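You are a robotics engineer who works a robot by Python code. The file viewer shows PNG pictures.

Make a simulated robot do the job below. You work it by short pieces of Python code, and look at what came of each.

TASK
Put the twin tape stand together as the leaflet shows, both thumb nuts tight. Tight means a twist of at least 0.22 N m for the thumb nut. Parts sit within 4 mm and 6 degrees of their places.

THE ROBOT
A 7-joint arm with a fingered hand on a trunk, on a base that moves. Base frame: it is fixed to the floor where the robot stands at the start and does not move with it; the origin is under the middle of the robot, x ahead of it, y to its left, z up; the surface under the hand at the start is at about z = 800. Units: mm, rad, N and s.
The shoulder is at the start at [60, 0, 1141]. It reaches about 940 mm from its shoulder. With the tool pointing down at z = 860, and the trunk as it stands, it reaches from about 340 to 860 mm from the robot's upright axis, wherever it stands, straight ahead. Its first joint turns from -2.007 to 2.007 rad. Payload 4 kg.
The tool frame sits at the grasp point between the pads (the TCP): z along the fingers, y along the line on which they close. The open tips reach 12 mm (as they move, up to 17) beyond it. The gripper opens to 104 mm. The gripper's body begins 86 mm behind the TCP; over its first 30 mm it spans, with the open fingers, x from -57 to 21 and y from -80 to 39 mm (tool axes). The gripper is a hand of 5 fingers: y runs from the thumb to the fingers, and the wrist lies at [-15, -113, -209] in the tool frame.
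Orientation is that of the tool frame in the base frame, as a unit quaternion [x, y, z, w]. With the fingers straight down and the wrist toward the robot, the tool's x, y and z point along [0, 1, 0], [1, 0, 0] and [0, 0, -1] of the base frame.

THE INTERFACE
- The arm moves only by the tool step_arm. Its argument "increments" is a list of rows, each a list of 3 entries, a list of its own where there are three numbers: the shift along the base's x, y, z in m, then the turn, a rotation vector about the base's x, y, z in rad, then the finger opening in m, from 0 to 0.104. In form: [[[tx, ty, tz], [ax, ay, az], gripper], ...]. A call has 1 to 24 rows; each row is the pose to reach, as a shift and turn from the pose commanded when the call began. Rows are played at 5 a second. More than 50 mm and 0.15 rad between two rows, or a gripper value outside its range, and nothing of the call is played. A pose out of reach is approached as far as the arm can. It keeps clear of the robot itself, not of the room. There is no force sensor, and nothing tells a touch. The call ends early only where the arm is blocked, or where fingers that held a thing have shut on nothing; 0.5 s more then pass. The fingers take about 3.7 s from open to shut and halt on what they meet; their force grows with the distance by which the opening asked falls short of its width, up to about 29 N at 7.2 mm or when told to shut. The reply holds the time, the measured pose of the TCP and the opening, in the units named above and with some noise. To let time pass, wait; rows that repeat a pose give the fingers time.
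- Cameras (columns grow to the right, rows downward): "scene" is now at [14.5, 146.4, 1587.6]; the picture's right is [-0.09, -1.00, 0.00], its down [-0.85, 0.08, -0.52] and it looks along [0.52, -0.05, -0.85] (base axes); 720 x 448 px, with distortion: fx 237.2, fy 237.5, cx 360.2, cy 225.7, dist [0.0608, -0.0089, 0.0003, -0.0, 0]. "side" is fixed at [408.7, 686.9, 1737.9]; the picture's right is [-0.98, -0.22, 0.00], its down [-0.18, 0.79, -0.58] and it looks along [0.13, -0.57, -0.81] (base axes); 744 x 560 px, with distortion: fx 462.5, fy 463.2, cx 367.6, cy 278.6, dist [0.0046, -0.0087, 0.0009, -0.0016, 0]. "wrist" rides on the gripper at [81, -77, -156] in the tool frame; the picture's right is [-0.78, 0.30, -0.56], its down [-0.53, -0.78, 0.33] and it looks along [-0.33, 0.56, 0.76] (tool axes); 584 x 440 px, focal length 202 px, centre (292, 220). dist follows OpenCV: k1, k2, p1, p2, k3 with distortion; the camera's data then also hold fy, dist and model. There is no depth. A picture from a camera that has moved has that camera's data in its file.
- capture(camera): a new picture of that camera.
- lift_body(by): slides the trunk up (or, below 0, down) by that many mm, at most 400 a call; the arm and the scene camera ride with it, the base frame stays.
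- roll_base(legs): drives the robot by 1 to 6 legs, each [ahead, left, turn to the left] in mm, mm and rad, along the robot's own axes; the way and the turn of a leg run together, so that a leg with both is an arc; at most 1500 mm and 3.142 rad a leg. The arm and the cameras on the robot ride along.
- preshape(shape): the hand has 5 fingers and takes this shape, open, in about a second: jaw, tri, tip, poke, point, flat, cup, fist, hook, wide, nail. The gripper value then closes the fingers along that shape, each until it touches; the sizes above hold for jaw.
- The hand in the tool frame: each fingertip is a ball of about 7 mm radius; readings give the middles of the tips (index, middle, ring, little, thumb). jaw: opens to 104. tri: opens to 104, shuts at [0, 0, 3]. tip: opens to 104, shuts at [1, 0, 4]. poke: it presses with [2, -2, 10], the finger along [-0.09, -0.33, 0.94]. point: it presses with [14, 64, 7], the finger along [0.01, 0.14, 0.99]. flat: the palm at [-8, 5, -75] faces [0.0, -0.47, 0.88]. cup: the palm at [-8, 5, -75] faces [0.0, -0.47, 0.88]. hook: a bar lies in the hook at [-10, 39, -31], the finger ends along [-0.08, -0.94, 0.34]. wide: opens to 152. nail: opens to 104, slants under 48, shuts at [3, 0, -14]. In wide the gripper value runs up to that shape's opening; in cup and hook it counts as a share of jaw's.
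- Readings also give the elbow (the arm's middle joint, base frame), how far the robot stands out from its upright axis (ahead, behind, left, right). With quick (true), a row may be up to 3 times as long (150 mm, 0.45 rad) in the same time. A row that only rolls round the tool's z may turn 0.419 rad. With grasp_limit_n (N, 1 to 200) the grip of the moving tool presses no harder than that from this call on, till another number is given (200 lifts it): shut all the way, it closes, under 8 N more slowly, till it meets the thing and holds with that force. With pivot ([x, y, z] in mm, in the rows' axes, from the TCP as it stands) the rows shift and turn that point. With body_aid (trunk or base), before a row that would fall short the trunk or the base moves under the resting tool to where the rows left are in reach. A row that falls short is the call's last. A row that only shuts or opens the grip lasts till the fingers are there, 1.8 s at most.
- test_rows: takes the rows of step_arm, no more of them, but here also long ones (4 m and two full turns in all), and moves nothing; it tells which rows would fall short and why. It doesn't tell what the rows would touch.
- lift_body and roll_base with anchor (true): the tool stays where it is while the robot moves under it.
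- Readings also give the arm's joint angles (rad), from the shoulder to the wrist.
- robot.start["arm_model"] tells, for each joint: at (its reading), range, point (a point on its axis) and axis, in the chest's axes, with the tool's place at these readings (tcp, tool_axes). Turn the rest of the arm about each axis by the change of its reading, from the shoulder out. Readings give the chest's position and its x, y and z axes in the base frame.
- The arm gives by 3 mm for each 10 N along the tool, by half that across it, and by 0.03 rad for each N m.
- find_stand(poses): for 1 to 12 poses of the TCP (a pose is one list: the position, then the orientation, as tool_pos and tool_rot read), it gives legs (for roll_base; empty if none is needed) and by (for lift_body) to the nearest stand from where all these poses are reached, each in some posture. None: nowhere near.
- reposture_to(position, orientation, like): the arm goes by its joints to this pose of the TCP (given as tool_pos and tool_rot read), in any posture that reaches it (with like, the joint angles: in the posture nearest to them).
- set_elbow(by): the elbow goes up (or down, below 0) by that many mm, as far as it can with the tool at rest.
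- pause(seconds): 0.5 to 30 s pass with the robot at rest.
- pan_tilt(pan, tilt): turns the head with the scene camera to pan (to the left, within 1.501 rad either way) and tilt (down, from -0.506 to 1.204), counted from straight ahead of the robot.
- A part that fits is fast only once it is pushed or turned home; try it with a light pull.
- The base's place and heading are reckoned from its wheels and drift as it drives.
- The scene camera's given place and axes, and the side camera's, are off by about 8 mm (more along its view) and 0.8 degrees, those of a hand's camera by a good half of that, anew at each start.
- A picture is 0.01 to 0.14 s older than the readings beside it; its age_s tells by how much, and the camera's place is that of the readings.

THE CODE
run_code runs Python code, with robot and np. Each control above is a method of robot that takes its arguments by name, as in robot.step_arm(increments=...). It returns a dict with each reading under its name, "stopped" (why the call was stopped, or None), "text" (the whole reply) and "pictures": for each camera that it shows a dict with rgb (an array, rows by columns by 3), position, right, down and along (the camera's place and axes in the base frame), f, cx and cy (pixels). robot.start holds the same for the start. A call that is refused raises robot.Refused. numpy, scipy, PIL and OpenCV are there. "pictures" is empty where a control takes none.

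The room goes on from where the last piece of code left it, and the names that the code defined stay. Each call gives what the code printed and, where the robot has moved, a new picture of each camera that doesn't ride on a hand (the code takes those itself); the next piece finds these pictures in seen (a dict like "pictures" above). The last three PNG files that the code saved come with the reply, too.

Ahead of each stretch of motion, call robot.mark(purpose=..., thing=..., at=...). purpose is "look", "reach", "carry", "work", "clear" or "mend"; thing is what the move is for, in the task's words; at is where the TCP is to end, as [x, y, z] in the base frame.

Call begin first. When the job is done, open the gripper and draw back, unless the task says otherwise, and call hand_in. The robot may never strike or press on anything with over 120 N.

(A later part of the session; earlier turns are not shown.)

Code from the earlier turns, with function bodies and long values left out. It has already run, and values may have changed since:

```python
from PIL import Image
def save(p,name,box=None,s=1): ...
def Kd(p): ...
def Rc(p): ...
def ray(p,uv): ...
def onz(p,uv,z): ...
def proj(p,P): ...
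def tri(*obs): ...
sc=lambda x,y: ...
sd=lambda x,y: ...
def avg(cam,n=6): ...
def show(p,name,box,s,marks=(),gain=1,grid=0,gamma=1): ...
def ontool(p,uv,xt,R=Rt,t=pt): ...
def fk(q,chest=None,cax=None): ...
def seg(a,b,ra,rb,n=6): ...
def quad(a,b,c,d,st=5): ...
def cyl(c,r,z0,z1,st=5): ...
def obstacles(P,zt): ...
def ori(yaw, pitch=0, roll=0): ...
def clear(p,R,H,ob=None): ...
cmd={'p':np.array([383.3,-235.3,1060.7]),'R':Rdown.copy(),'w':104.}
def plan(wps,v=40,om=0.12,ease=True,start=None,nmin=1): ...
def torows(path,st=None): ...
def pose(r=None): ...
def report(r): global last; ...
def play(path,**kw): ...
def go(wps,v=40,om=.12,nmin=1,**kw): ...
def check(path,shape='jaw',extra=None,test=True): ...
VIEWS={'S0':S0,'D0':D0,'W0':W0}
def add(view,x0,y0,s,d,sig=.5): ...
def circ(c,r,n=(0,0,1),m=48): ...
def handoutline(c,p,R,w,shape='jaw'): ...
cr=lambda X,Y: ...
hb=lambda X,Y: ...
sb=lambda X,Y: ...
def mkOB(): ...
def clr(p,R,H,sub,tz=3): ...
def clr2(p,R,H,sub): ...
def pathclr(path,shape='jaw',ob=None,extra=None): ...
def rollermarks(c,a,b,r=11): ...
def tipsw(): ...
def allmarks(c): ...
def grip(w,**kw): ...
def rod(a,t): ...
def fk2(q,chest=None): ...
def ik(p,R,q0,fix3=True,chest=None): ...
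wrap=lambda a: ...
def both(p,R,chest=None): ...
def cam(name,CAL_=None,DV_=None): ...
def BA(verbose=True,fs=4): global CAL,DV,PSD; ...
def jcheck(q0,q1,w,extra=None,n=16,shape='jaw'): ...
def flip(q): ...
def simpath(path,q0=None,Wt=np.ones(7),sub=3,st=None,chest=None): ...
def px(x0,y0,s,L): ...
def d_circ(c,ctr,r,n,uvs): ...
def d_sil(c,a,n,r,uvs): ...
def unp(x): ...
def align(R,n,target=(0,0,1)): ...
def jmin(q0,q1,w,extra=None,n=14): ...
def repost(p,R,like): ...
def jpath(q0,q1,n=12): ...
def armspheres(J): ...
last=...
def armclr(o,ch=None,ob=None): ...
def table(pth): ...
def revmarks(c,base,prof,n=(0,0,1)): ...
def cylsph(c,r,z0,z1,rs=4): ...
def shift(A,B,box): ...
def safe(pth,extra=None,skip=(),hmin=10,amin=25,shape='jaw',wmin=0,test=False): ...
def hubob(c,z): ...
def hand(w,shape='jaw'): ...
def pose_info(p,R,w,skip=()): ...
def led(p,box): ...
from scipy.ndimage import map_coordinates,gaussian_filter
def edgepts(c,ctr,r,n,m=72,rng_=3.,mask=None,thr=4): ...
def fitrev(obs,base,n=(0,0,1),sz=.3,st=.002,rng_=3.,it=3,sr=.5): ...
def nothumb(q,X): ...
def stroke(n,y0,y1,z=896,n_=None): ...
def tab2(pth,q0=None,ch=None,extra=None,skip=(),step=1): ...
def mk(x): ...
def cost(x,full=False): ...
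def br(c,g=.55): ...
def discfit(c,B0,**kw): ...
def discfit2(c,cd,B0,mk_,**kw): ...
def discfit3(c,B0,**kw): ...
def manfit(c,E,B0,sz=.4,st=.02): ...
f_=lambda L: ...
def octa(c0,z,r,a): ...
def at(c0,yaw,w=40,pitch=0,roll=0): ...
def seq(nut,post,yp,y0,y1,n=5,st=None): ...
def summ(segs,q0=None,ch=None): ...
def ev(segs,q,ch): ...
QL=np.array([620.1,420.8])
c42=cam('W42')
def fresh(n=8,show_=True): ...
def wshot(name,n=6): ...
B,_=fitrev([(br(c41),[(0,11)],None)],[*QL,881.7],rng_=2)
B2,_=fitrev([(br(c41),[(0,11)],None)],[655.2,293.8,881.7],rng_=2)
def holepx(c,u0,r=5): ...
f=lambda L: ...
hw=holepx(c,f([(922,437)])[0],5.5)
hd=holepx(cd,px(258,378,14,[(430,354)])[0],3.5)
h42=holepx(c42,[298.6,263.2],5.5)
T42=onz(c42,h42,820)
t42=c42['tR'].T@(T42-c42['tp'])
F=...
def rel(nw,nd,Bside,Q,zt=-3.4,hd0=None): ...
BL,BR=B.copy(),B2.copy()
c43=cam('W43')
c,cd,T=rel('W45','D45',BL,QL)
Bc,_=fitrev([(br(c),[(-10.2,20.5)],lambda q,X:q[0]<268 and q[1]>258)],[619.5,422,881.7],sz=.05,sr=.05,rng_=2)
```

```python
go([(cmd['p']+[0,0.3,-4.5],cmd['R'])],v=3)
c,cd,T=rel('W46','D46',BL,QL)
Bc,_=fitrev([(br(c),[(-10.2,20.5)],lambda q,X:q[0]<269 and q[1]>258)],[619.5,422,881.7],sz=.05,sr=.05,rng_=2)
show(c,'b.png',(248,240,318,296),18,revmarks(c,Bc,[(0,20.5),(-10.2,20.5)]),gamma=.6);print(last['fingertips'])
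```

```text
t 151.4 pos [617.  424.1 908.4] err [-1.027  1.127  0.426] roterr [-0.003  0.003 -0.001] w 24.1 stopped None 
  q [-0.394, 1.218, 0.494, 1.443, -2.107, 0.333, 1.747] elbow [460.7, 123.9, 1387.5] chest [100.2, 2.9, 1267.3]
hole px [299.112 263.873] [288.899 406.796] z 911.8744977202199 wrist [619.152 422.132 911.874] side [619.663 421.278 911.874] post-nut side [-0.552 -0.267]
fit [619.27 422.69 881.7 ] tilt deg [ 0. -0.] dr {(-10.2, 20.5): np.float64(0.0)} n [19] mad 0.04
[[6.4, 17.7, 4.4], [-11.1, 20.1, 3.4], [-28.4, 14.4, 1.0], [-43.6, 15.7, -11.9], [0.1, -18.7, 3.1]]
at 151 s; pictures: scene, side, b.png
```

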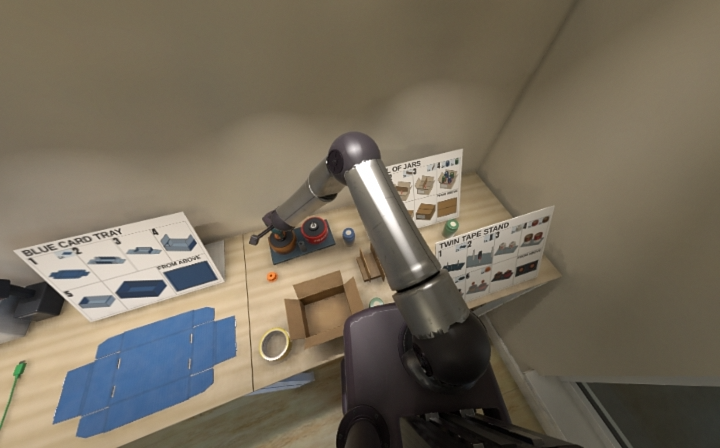

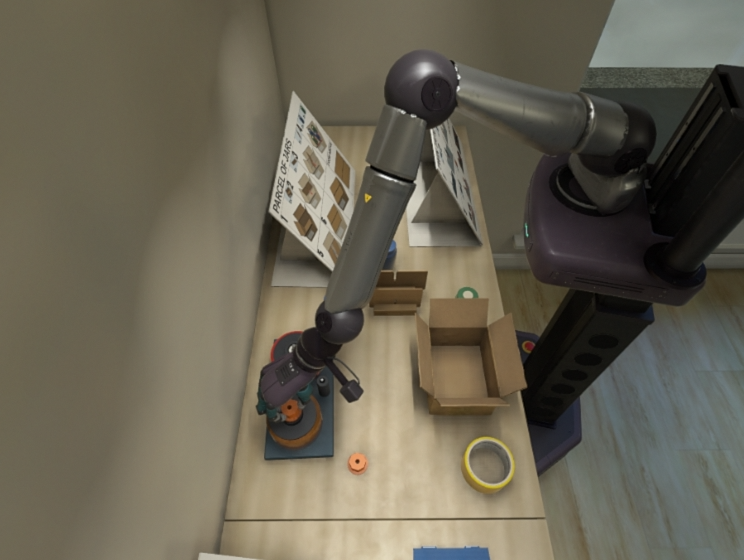

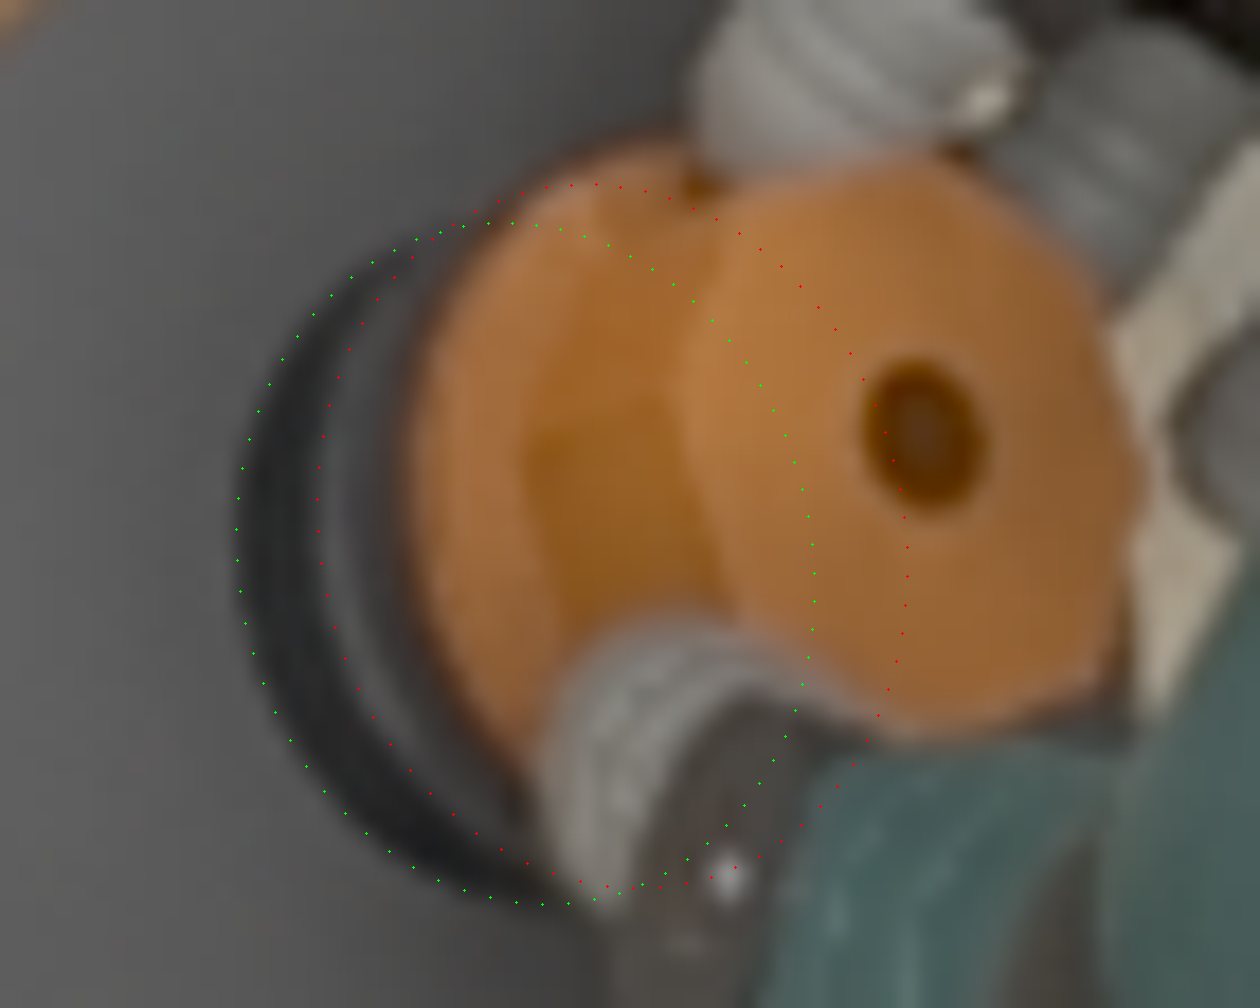

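```python
go([(cmd['p']+[0,0,-5],cmd['R'])],v=3)
c,cd,T=rel('W47','D47',BL,QL)
Bc,_=fitrev([(br(c),[(-10.2,20.5)],lambda q,X:q[0]<269 and q[1]>258)],[619.5,422,881.7],sz=.05,sr=.05,rng_=2)
show(c,'b.png',(248,240,318,296),18,revmarks(c,Bc,[(0,20.5),(-10.2,20.5)]),gamma=.6);print(last['fingertips'])
```

```text
t 152.4 pos [618.  423.1 904.6] err [-0.027  0.127  1.626] roterr [-0.005 -0.001 -0.001] w 24.1 stopped None 
  q [-0.391, 1.232, 0.501, 1.438, -2.129, 0.346, 1.759] elbow [465.0, 125.2, 1384.9] chest [100.5, 3.2, 1266.1]
hole px [299.253 264.122] [288.96 407.36] z 907.9853935945363 wrist [620.474 420.967 907.985] side [620.204 421.003 907.985] post-nut side [-1.093  0.008]
fit [619.75 421.72 881.7 ] tilt deg [ 0. -0.] dr {(-10.2, 20.5): np.float64(0.0)} n [18] mad 0.04
[[6.4, 17.7, 4.4], [-11.1, 20.1, 3.4], [-28.4, 14.4, 1.0], [-43.6, 15.7, -11.9], [-0.3, -20.3, 2.6]]
at 152 s; pictures: scene, side, b.png
```

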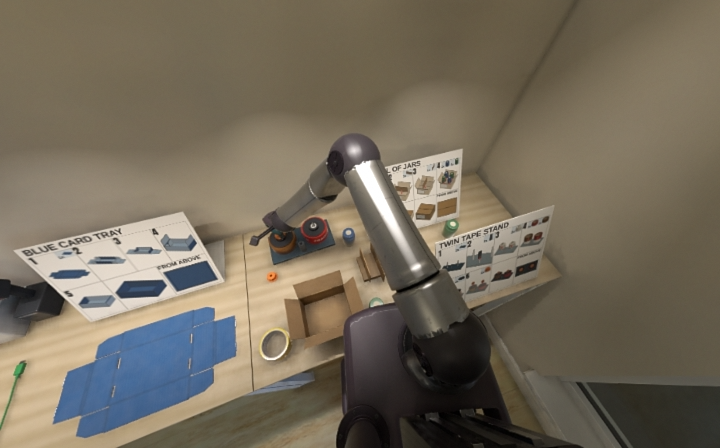

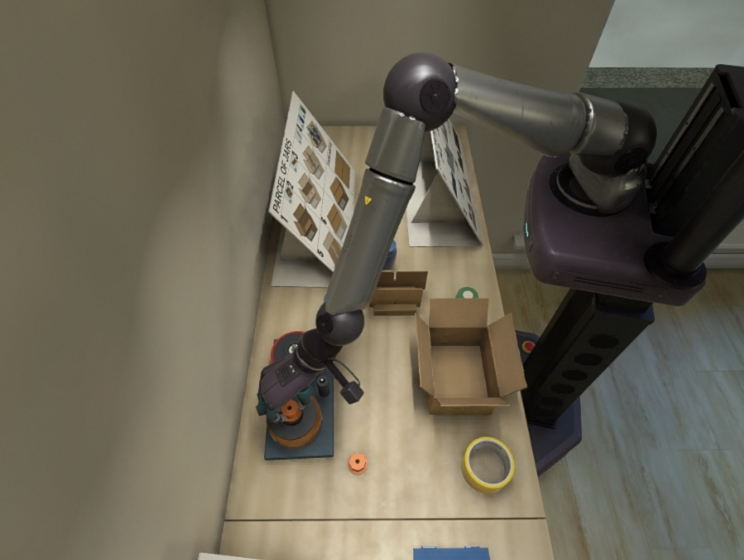

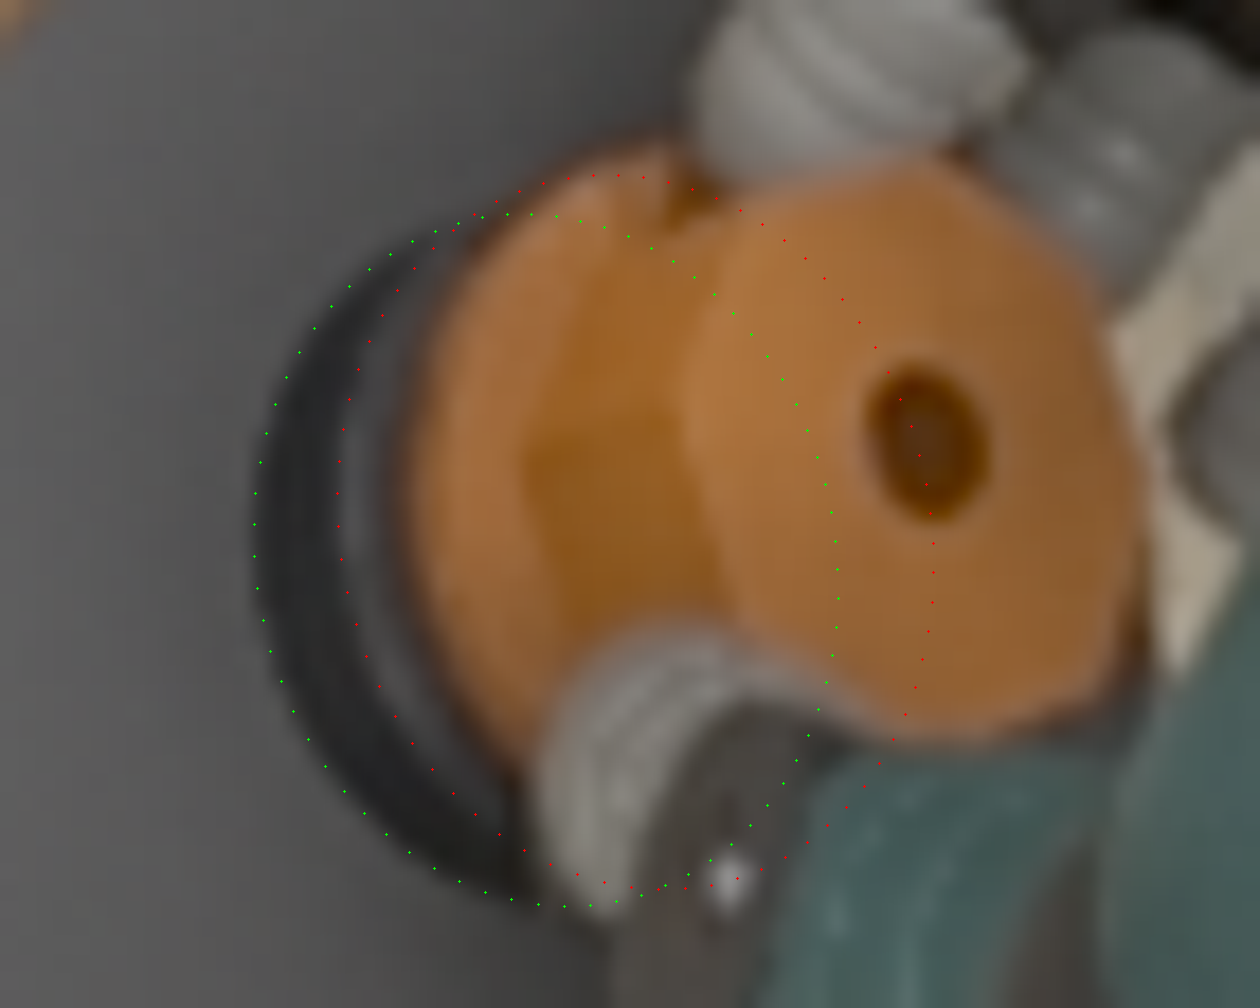

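```python
CEN=np.array([-3.1,0.8,0.])
AXL=(cmd['p']+cmd['R']@CEN)[:2];print(AXL,cmd)
def yawof(R=None):
    R=cmd['R'] if R is None else R;return np.degrees(np.arctan2(-R[0,0],R[1,0]))
def turnpath(AXY,y1,z1,w=None,om=.12,y0=None,z0=None):
    y0=yawof() if y0 is None else y0;z0=cmd['p'][2] if z0 is None else z0;w=cmd['w'] if w is None else w
    L=abs(np.radians(y1-y0))/om;n=1
    while True:
        k=np.arange(n);prof=np.minimum(1,np.minimum((k+1)/2.,(n-k)/2.5)) if n>1 else np.ones(1)
        if prof.sum()>=L: break
        n+=1
    s=np.cumsum(prof)/prof.sum()
    return [at([*AXY,z0+(z1-z0)*x],y0+(y1-y0)*x,w,1.5) for x in s]
SK=('postLtop','postRtop','hubL','hubR','rollL','rollR','discR')
def chk(pth):
    o=simpath(pth);Q=np.array([last['joint angles']]+[x[0] for x in o]);print('maxdq',np.abs(np.diff(Q,axis=0)).max().round(2));return safe(pth,skip=SK,wmin=24)
def plate(nd):
    VIEWS[nd]=avg('side',8);cd=cam(nd);b,_=fitrev([(br(cd),[(0,11)],None)],BR,rng_=3);print('right boss moved',(b-BR).round(2));return cd
pth=turnpath(AXL,-60,902.4);assert chk(pth)
robot.mark(purpose='work',thing='thumb nut',at=[float(x) for x in pth[-1][0]])
play(pth);cd=plate('D48')
wshot('W48');c=cam('W48');hw_=holepx(c,hw,5.5);print(hw_,last['fingertips'],c['tp'])
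Bc,_=fitrev([(br(c),[(-10.2,20.5)],lambda q,X:q[0]<270 and q[1]>258)],[619.5,421.5,881.7],sz=.05,sr=.05,rng_=2.5)
print([onz(c,hw_,z).round(1) for z in (906,907,908,909)])
show(c,'b.png',(248,240,318,296),18,revmarks(c,Bc,[(0,20.5),(-10.2,20.5)]),gamma=.6)
```

```text
[620.633 421.112] {'p': array([618.027, 422.973, 902.974]), 'R': array([[-0.643,  0.766,  0.02 ],
       [ 0.766,  0.643,  0.017],
       [ 0.   ,  0.026, -1.   ]]), 'w': 18.0}
maxdq 0.1
16 rows arm (inf, 'rflap') hand (35.0, 'wall') limit 0.48 err 0.001 q [-0.73  1.56  0.65  0.63 -1.28  1.53  2.33] elbow [ 420.  237. 1270.]
t 156.1 pos [623.  423.3 904.2] err [ 0.083 -0.054  1.821] roterr [-0.004  0.004  0.002] w 24.0 stopped None 
  q [-0.744, 1.557, 0.618, 0.616, -1.248, 1.527, 2.318] elbow [417.9, 236.0, 1274.7] chest [99.6, 3.4, 1267.9]
fit [654.9  293.41 881.7 ] tilt deg [-0.  0.] dr {(0, 11): np.float64(1.07)} n [72] mad 0.11
right boss moved [-0.01  0.02  0.  ]
[299.427 263.828] [[6.8, 17.4, 4.0], [-11.1, 20.1, 3.4], [-28.4, 14.4, 1.0], [-43.6, 15.7, -11.9], [-0.7, -18.3, 3.5]] [622.744 423.719 904.65 ]
fit [620.07 421.94 881.7 ] tilt deg [ 0. -0.] dr {(-10.2, 20.5): np.float64(0.0)} n [17] mad 0.21
[array([619.7, 419.6, 906. ]), array([619.9, 420.4, 907. ]), array([620.2, 421.1, 908. ]), array([620.4, 421.9, 909. ])]
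at 156 s; pictures: scene, side, b.png
```

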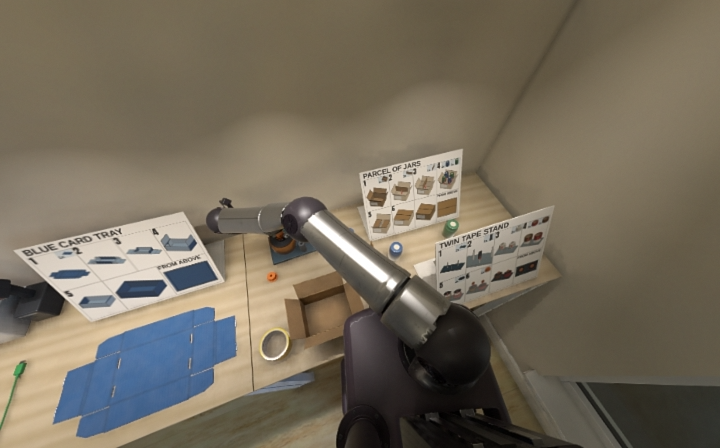

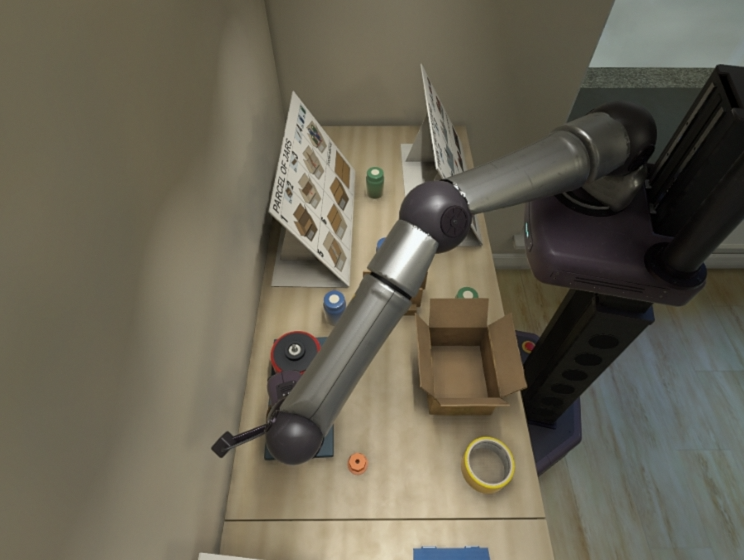

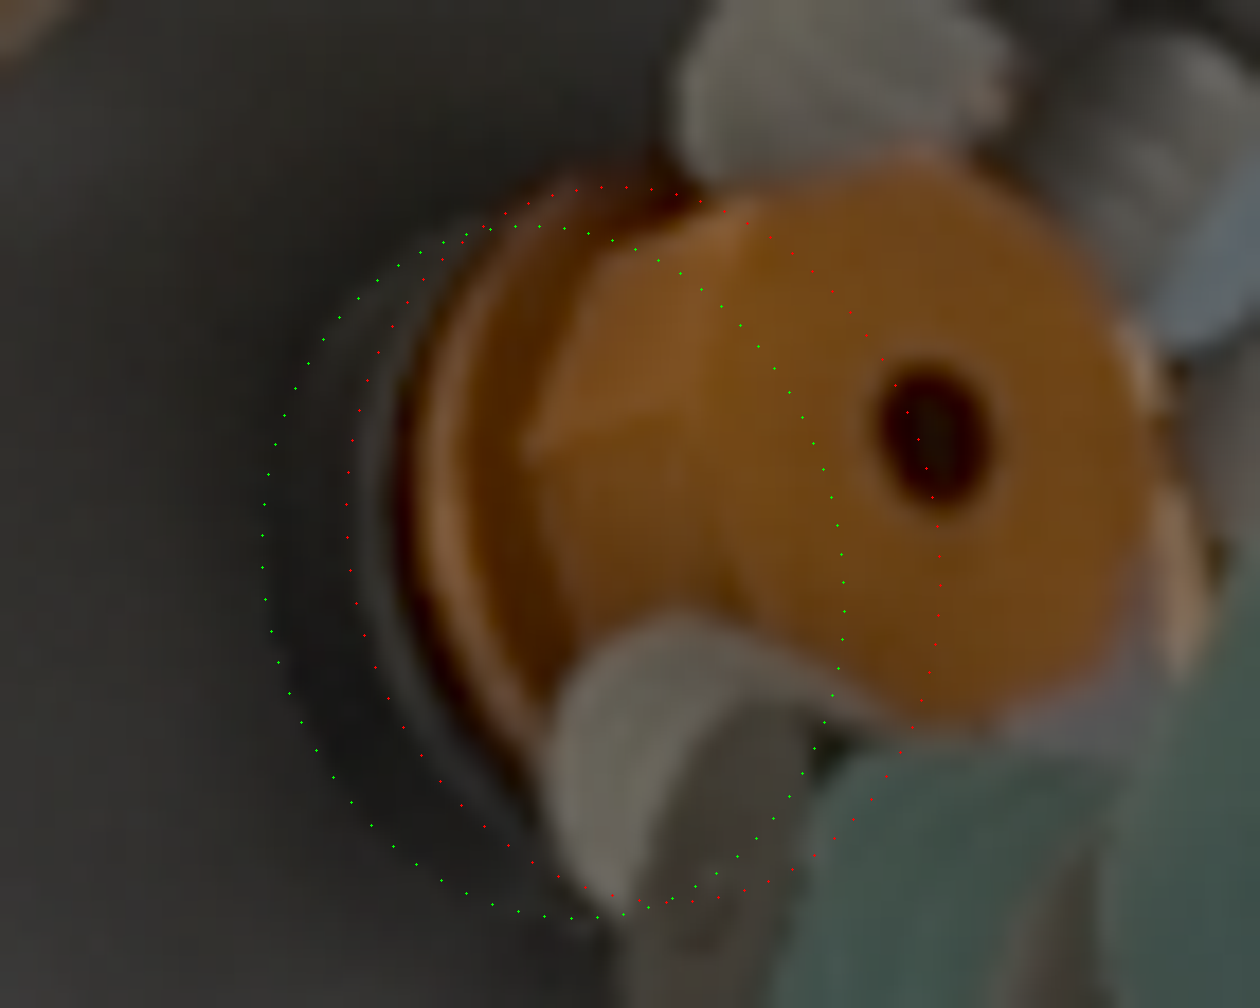

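```python
for y in (30,40,52.5,60,75):
    a=turnpath(AXL,y,904,38,om=.145);b=turnpath(AXL,-60,904,38,y0=y,z0=904);print(y,end=' ');chk(a+b+a+b+a+b)
```

```text
30 maxdq 0.12
84 rows arm (inf, 'rflap') hand (35.0, 'wall') limit 0.49 err 0.001 q [-0.74  1.55  0.59  0.62 -1.23  1.51  2.32] elbow [ 416.  240. 1274.]
40 maxdq 0.12
90 rows arm (inf, 'rflap') hand (35.0, 'wall') limit 0.49 err 0.001 q [-0.75  1.55  0.59  0.62 -1.22  1.51  2.32] elbow [ 416.  241. 1275.]
52.5 maxdq 0.13
99 rows arm (inf, 'rflap') hand (35.0, 'wall') limit 0.49 err 0.001 q [-0.75  1.55  0.59  0.62 -1.22  1.51  2.32] elbow [ 416.  241. 1275.]
60 maxdq 0.13
105 rows arm (inf, 'rflap') hand (35.0, 'wall') limit 0.49 err 0.001 q [-0.75  1.55  0.59  0.62 -1.22  1.51  2.32] elbow [ 416.  241. 1274.]
75 maxdq 0.13
117 rows arm (inf, 'rflap') hand (35.0, 'wall') limit 0.44 err 0.001 q [-0.74  1.55  0.59  0.62 -1.23  1.51  2.32] elbow [ 416.  240. 1274.]
at 156 s; pictures: none, as the robot has not moved
```

```python
for y in (75,97.5,110,120):
    a=turnpath(AXL,y,904,38,om=.145);b=turnpath(AXL,-60,904,38,y0=y,z0=904);print(y,end=' ');chk(a+b+a+b+a+b)
tab2(turnpath(AXL,97.5,904,38,om=.145),skip=SK,step=2)
```

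```text
75 maxdq 0.13
117 rows arm (inf, 'rflap') hand (35.0, 'wall') limit 0.44 err 0.001 q [-0.74  1.55  0.59  0.62 -1.23  1.51  2.32] elbow [ 416.  240. 1274.]
97.5 maxdq 0.13
138 rows arm (69.5, 'wall') hand (35.0, 'wall') limit 0.27 err 0.001 q [-0.74  1.55  0.59  0.62 -1.22  1.51  2.32] elbow [ 416.  241. 1274.]
110 maxdq 0.14
147 rows arm (43.5, 'wall') hand (35.0, 'wall') limit 0.18 err 0.001 q [-0.75  1.55  0.58  0.62 -1.22  1.51  2.32] elbow [ 416.  241. 1275.]
120 maxdq 0.14
153 rows arm (23.6, 'wall') hand (25.7, 'wall') limit 0.12 err 0.001 q [-0.75  1.55  0.58  0.62 -1.21  1.51  2.32] elbow [ 415.  241. 1275.]
[623. 424. 902.] [-0.72  1.53  0.61  0.69 -1.27  1.47  2.31] [ 421.  235. 1281.] (inf, 'rflap') (43.1, 'wall') 0.0
[622. 424. 903.] [-0.67  1.44  0.58  0.92 -1.38  1.29  2.24] [ 430.  220. 1313.] (inf, 'rflap') (47.0, 'pin') 0.001
[621. 424. 903.] [-0.63  1.37  0.56  1.11 -1.51  1.11  2.16] [ 437.  204. 1338.] (inf, 'rflap') (54.7, 'pin') 0.001
[620. 424. 903.] [-0.58  1.31  0.53  1.26 -1.66  0.93  2.08] [ 442.  188. 1359.] (inf, 'rflap') (64.8, 'pin') 0.001
[619. 424. 903.] [-0.52  1.27  0.5   1.36 -1.82  0.73  2.  ] [ 448.  170. 1373.] (inf, 'rflap') (62.1, 'wall') 0.001
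[619. 424. 903.] [-0.46  1.24  0.48  1.42 -1.99  0.53  1.91] [ 455.  151. 1382.] (inf, 'rflap') (57.6, 'pin') 0.001
[618. 423. 903.] [-0.4   1.23  0.47  1.44 -2.15  0.32  1.8 ] [ 462.  133. 1385.] (inf, 'rflap') (52.2, 'pin') 0.0
[618. 422. 904.] [-0.36  1.23  0.44  1.4  -2.27  0.08  1.67] [ 467.  121. 1384.] (inf, 'rflap') (48.6, 'pin') 0.001
[617. 421. 904.] [-0.36  1.25  0.39  1.32 -2.38 -0.18  1.56] [ 470.  119. 1380.] (inf, 'rflap') (47.5, 'pin') 0.001
[618. 420. 904.] [-0.36  1.28  0.35  1.2  -2.5  -0.44  1.47] [ 473.  122. 1368.] (89.7, 'wall') (49.0, 'pin') 0.001
[618. 420. 904.] [-0.37  1.32  0.34  1.11 -2.57 -0.6   1.41] [ 475.  125. 1356.] (69.5, 'wall') (51.1, 'pin') 0.0
at 156 s; pictures: none, as the robot has not moved
```

```python
def back(AXY,y,z,w=39):
    pth=[(cmd['p'],cmd['R'],w)]+turnpath(AXY,y,z,w,om=.145,z0=z);assert chk(pth)
    robot.mark(purpose='work',thing='thumb nut',at=[float(x) for x in pth[-1][0]]);play(pth)
def nutz(nw,nd,Bs,box=(248,235,328,299)):
    wshot(nw);c=cam(nw);VIEWS[nd]=avg('side',10);cd=cam(nd);hw_=holepx(c,hw,5.5)
    Bc,_=fitrev([(br(c),[(-10.2,20.5)],lambda q,X:q[0]<271 and q[1]>258)],Bs+[.5,.7,0],sz=.05,sr=.05,rng_=2.5)
    zs=np.arange(896,914,.05);d=np.linalg.norm(proj(c,np.c_[np.tile(Bc[:2],(len(zs),1)),zs])-hw_,axis=1);zw=zs[d.argmin()]
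    T=onz(c,hw_,zw);print('hole',hw_,'wrist z',zw.round(2),d.min().round(2),'in tool',(c['tR'].T@(T-c['tp'])).round(1))
    hd_=holepx(cd,proj(cd,[Bs[0],Bs[1],zw])[0],3.5);print('side px',hd_,onz(cd,hd_,zw))
    return c,cd,T,Bc
back(AXL,97.5,904)
c,cd,T,Bc=nutz('W49','D49',BL)
show(c,'b.png',(248,235,328,299),14,revmarks(c,Bc,[(0,20.5),(-10.2,20.5)])+[proj(c,octa(T,T[2],16,17.9-100))],gamma=.6)
show(cd,'a.png',(258,378,328,452),12,[],gamma=.7)
```

```text
maxdq 0.13
22 rows arm (69.5, 'wall') hand (35.0, 'wall') limit 0.29 err 0.001 q [-0.37  1.32  0.34  1.11 -2.57 -0.6   1.41] elbow [ 475.  125. 1356.]
t 161.8 pos [616.6 420.7 904.9] err [-1.063  0.786  0.921] roterr [-0.002 -0.006 -0.001] w 40.0 stopped None 
  q [-0.41, 1.295, 0.272, 1.119, -2.464, -0.611, 1.354] elbow [467.5, 136.3, 1362.3] chest [100.2, 2.1, 1267.3]
fit [619.8 423.3 881.7] tilt deg [0. 0.] dr {(-10.2, 20.5): np.float64(0.0)} n [18] mad 0.07
hole [299.653 264.016] wrist z 908.05 1.27 in tool [-4.   1.1 -3.1]
side px [287.02  410.611] [621.72  427.614 908.05 ]
at 162 s; pictures: scene, side, b.png, a.png
```

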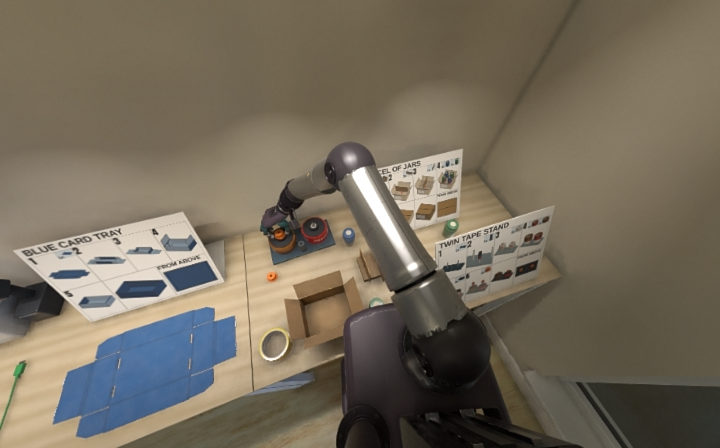

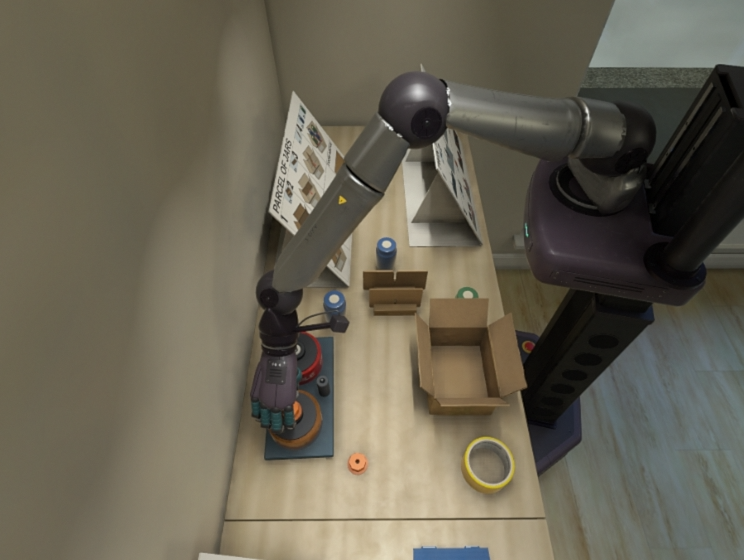

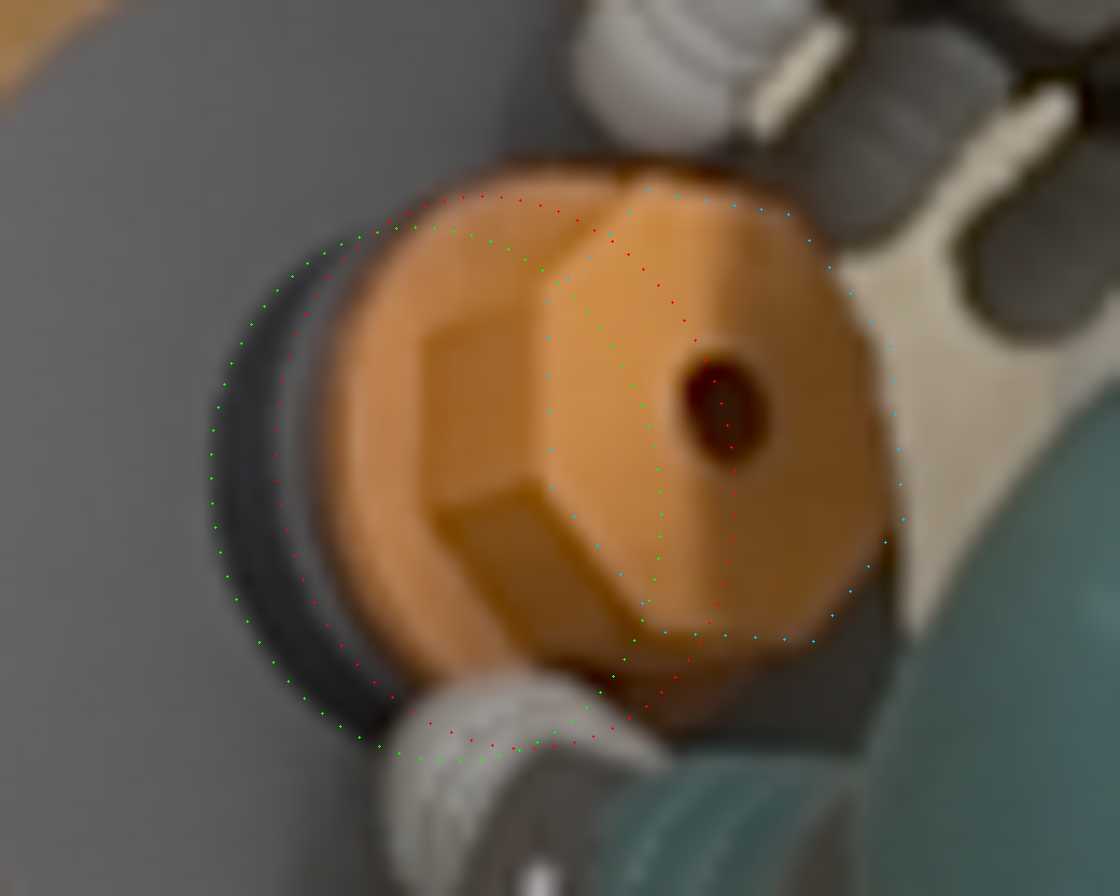

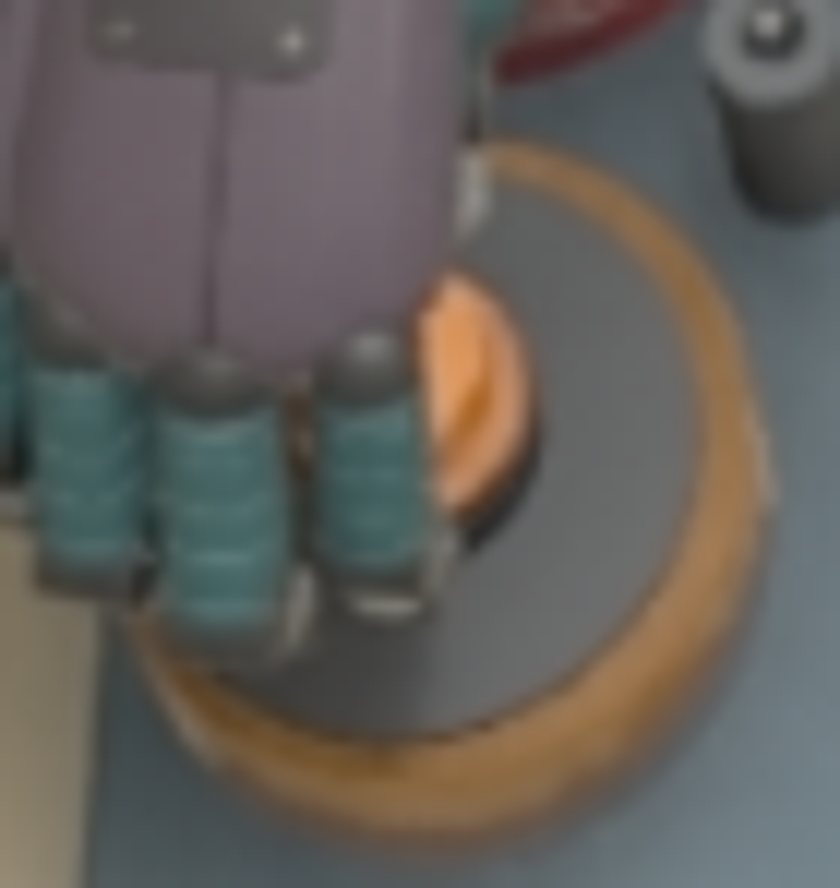

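```python
def fwd(AXY,y,z,lim=12,om=.13,w=18):
    pth=[(cmd['p'],cmd['R'],w)]+turnpath(AXY,y,z,w,om=om);assert chk(pth)
    robot.mark(purpose='work',thing='thumb nut',at=[float(x) for x in pth[-1][0]]);play(pth,grasp_limit_n=lim)
fwd(AXL,-60,901.2)
cd=plate('D50');wshot('W50');c=cam('W50');print(holepx(c,hw,5.5),last['fingertips'])
a=show(c,None,(248,235,328,299),9,[proj(c,octa(onz(c,holepx(c,hw,5.5),907),907,16,17.9-257.5))],gamma=.5)
back(AXL,97.5,902.6)
c,cd,T,Bc=nutz('W51','D51',BL)
b=show(c,None,(248,235,328,299),9,revmarks(c,Bc,[(0,20.5),(-10.2,20.5)])+[proj(c,octa(T,T[2],16,17.9-257.5))],gamma=.6)
Image.fromarray(np.hstack([a,b])).save('a.png')
```

```text
maxdq 0.14
24 rows arm (69.5, 'wall') hand (35.1, 'wall') limit 0.4 err 0.001 q [-0.72  1.58  0.71  0.61 -1.35  1.55  2.33] elbow [ 423.  232. 1263.]
t 168.0 pos [621.1 424.5 902.9] err [-1.817  1.146  1.721] roterr [-0.006  0.005 -0.004] w 23.3 stopped None 
  q [-0.73, 1.574, 0.684, 0.606, -1.312, 1.552, 2.325] elbow [418.9, 233.6, 1265.7] chest [100.1, 1.9, 1266.7]
fit [654.91 293.41 881.7 ] tilt deg [-0.  0.] dr {(0, 11): np.float64(1.06)} n [72] mad 0.11
right boss moved [-0.01  0.02  0.  ]
[299.837 263.5  ] [[6.8, 17.1, 3.1], [-11.3, 19.3, 4.2], [-27.2, 13.2, 0.1], [-43.3, 15.0, -11.2], [1.2, -19.1, 2.5]]
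maxdq 0.15
22 rows arm (69.6, 'wall') hand (35.1, 'wall') limit 0.38 err 0.001 q [-0.4   1.31  0.28  1.1  -2.48 -0.62  1.36] elbow [ 470.  134. 1358.]
t 173.6 pos [616.9 420.9 902. ] err [-0.763  0.986 -0.579] roterr [-0.002 -0.006  0.001] w 40.7 stopped None 
  q [-0.447, 1.288, 0.204, 1.121, -2.363, -0.632, 1.3] elbow [461.8, 147.2, 1363.5] chest [101.3, 1.5, 1266.3]
fit [618.94 422.17 881.7 ] tilt deg [0. 0.] dr {(-10.2, 20.5): np.float64(0.0)} n [17] mad 0.05
hole [300.265 263.834] wrist z 907.35 1.38 in tool [-3.3  0.6 -5.2]
side px [287.008 410.986] [621.697 428.066 907.35 ]
at 174 s; pictures: scene, side, a.png
```

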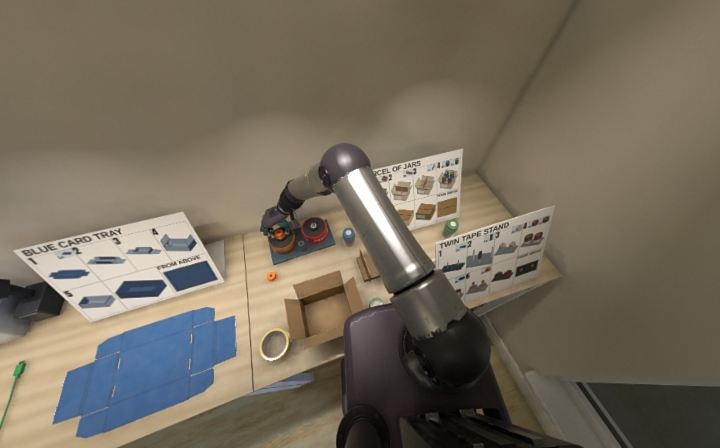

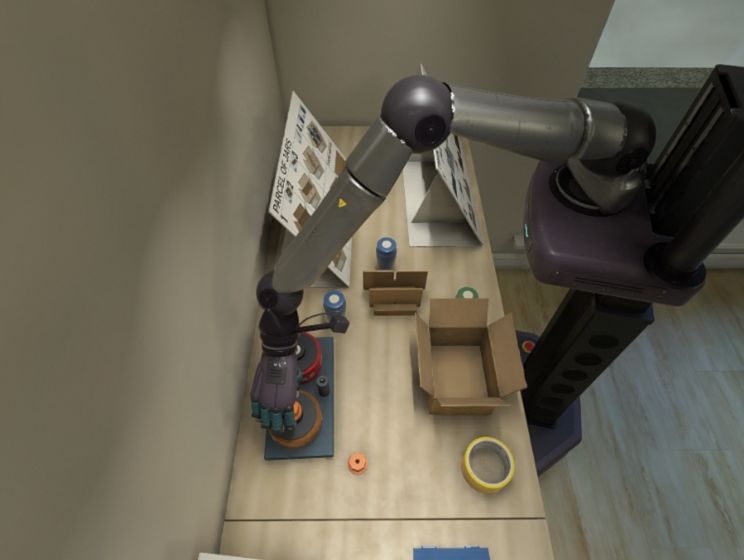

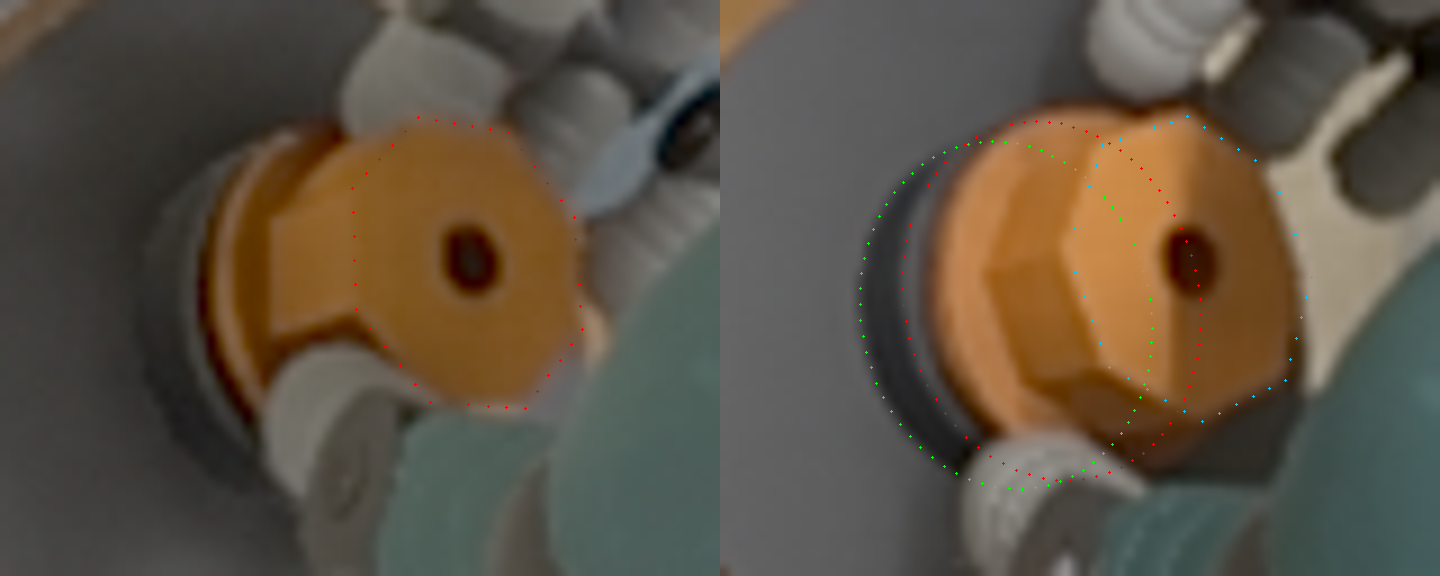

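```python
def backpath(AXY,y,z,w=39,dp=0,dr=0,y0=None,lift=0):
    pth=turnpath(AXY,y,z,w,om=.14,z0=z,y0=y0);y0=yawof() if y0 is None else y0;out=[]
    for p,R,w_ in pth:
        s=np.sin(np.pi*(yawof(R)-y0)/(y-y0));out.append(at([*AXY,z+s*lift],yawof(R),w,1.5+dp*s,dr*s))
    return out
f1=turnpath(AXL,-60,901,18,om=.13);o=simpath(f1);Q=np.array([x[0] for x in o]);print(Q.round(2)[::2]);qe=Q[-1]
for dp,dr in [(0,0),(4,0),(-4,0),(0,4),(0,-4)]:
    b=backpath(AXL,97.5,902,dp=dp,dr=dr,y0=-60);o=simpath(b,qe);Q=np.array([x[0] for x in o]);print(dp,dr,Q[-1].round(2),np.abs(np.diff(Q,axis=0)).max().round(2))
def gap(nw,Bs):
    c=cam(nw);import io,contextlib
    with contextlib.redirect_stdout(io.StringIO()):
        Bc,_=fitrev([(br(c),[(-10.2,20.5)],lambda q,X:q[0]<271 and q[1]>258)],Bs+[.5,.7,0],sz=.05,sr=.05,rng_=2.5)
    d=c['position'][:2]-Bc[:2];a0=np.arctan2(d[1],d[0]);zs=np.arange(866,900,.1);im=np.asarray(br(c)['rgb'],float);V=0
    for a in a0+np.linspace(-.35,.35,15):
        U=proj(c,np.c_[np.full(len(zs),Bc[0]+20.2*np.cos(a)),np.full(len(zs),Bc[1]+20.2*np.sin(a)),zs]);V=V+np.stack([map_coordinates(im[...,k],[U[:,1],U[:,0]],order=3) for k in range(3)],-1)/15
    return zs,V
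def edges(nw,Bs):
    zs,V=gap(nw,Bs);L=V@[.3,.59,.11];g=np.gradient(L)
    def pk(g,lo,hi):
        m=(zs>lo)&(zs<hi);w_=np.clip(g-.7*g[m].max(),0,None)*m;return (w_@zs)/w_.sum()
    a=pk(-g,868,875);b=pk(np.gradient(V[:,0]-V[:,2]),878,896);return round(a,2),round(b,2),round(b-a-10.2,2)
for k in ['W45','W46','W47','W49','W51']: print(k,edges(k,BL))
```

```text
[[-0.44  1.28  0.21  1.15 -2.34 -0.58  1.32]
 [-0.43  1.24  0.26  1.27 -2.21 -0.35  1.38]
 [-0.39  1.23  0.37  1.36 -2.08 -0.08  1.39]
 [-0.29  1.28  0.59  1.42 -2.1   0.25  1.47]
 [-0.3   1.3   0.66  1.44 -2.12  0.5   1.67]
 [-0.36  1.32  0.69  1.42 -2.05  0.7   1.83]
 [-0.42  1.35  0.7   1.35 -1.94  0.88  1.95]
 [-0.48  1.38  0.73  1.26 -1.82  1.05  2.05]
 [-0.54  1.43  0.75  1.13 -1.7   1.21  2.15]
 [-0.59  1.49  0.77  0.96 -1.59  1.36  2.23]
 [-0.65  1.56  0.8   0.76 -1.5   1.5   2.3 ]
 [-0.7   1.6   0.81  0.61 -1.45  1.58  2.34]]
0 0 [-0.47  1.29  0.16  1.11 -2.32 -0.66  1.28] 0.2
4 0 [-0.32  1.34  0.45  1.11 -2.74 -0.57  1.5 ] 0.15
-4 0 [ 0.    1.73  1.32  1.11 -1.09  0.75 -0.86] 0.43
0 4 [-0.44  1.3   0.22  1.11 -2.39 -0.64  1.32] 0.17
0 -4 [-0.48  1.29  0.14  1.11 -2.28 -0.67  1.27] 0.21
W45 (np.float64(870.84), np.float64(894.79), np.float64(13.75))
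W46 (np.float64(870.89), np.float64(890.37), np.float64(9.28))
W47 (np.float64(870.83), np.float64(888.54), np.float64(7.52))
W49 (np.float64(871.0), np.float64(886.87), np.float64(5.68))
W51 (np.float64(871.01), np.float64(885.71), np.float64(4.51))
at 174 s; pictures: none, as the robot has not moved
```

```python
def back(AXY,y,z,w=39,q3=.33):
    best=None
    for dp in (-2,-1,0,1,2,3,4):
        b=backpath(AXY,y,z,w,dp=dp,lift=.45*abs(dp));Q=np.array([x[0] for x in simpath(b)]);sc=abs(Q[-1][2]-q3)+2*np.abs(np.diff(Q,axis=0)).max()
        if best is None or sc<best[0]: best=(sc,dp,b)
    pth=[(cmd['p'],cmd['R'],w)]+best[2];print('dp',best[1]);assert chk(pth)
    robot.mark(purpose='work',thing='thumb nut',at=[float(x) for x in pth[-1][0]]);play(pth)
def nutang(nw,z,a0=None):
    c=cam(nw);T=onz(c,holepx(c,hw,5.5),z);im=np.asarray(br(c)['rgb'],float);sc=[];A=np.arange(0,45,.5)
    for a in A:
        s=0
        for zz in (z,z-16):
            U0=proj(c,octa(T,zz,15.1,a));U1=proj(c,octa(T,zz,16.7,a));m=np.ones(40,bool) if zz==z else (U0[:,0]<283)&(U0[:,1]<274)
            d=np.stack([map_coordinates(im[...,k],[U0[:,1],U0[:,0]],order=1)-map_coordinates(im[...,k],[U1[:,1],U1[:,0]],order=1) for k in range(3)],-1)
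            s+=np.sqrt(np.linalg.norm(d,axis=1))[m].sum()
        sc.append(s)
    return A[np.argmax(sc)],T
def look(nw,Bs,z):
    wshot(nw);c=cam(nw);a,T=nutang(nw,z);print(nw,'vertex',a,'in hand',((a-yawof())%45).round(1),'hole',holepx(c,hw,5.5).round(2),'edges',edges(nw,Bs))
    return show(c,None,(248,235,328,299),9,[proj(c,octa(T,z,16,a))],gamma=.55)
for k,z in [('W47',909),('W48',908),('W49',908),('W50',907),('W51',907)]: print(k,nutang(k,z)[0])
fwd(AXL,-60,900.8);a=look('W52',BL,905.7);plate('D52')
back(AXL,97.5,902.2);b=look('W53',BL,905.7)
Image.fromarray(np.hstack([a,b])).save('a.png')
```

```text
W47 17.0
W48 3.5
W49 5.5
W50 31.0
W51 36.5
maxdq 0.17
24 rows arm (69.5, 'wall') hand (35.1, 'wall') limit 0.42 err 0.001 q [-0.7   1.6   0.81  0.61 -1.45  1.58  2.34] elbow [ 429.  226. 1255.]
t 179.6 pos [622.7 423.8 901.6] err [-0.217  0.446  0.821] roterr [-0.007  0.001  0.002] w 24.2 stopped None 
  q [-0.714, 1.583, 0.74, 0.614, -1.374, 1.566, 2.33] elbow [422.0, 228.7, 1260.8] chest [101.0, 2.0, 1266.0]
W52 vertex 5.5 in hand 20.5 hole [300.04 263.41] edges (np.float64(871.16), np.float64(886.06), np.float64(4.7))
fit [654.91 293.41 881.7 ] tilt deg [-0.  0.] dr {(0, 11): np.float64(1.06)} n [72] mad 0.11
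right boss moved [-0.01  0.02  0.  ]
dp 1
maxdq 0.15
22 rows arm (69.6, 'wall') hand (35.1, 'wall') limit 0.34 err 0.001 q [-0.39  1.31  0.31  1.11 -2.53 -0.61  1.39] elbow [ 474.  129. 1356.]
t 185.1 pos [617.1 421.2 901.7] err [-0.563  1.286 -0.479] roterr [-0.002 -0.004 -0.003] w 40.5 stopped None 
  q [-0.424, 1.295, 0.244, 1.117, -2.421, -0.616, 1.332] elbow [464.4, 140.2, 1363.4] chest [101.4, 1.5, 1266.3]
W53 vertex 9.0 in hand 1.5 hole [300.32 263.33] edges (np.float64(870.96), np.float64(885.39), np.float64(4.23))
at 185 s; pictures: scene, side, a.png
```

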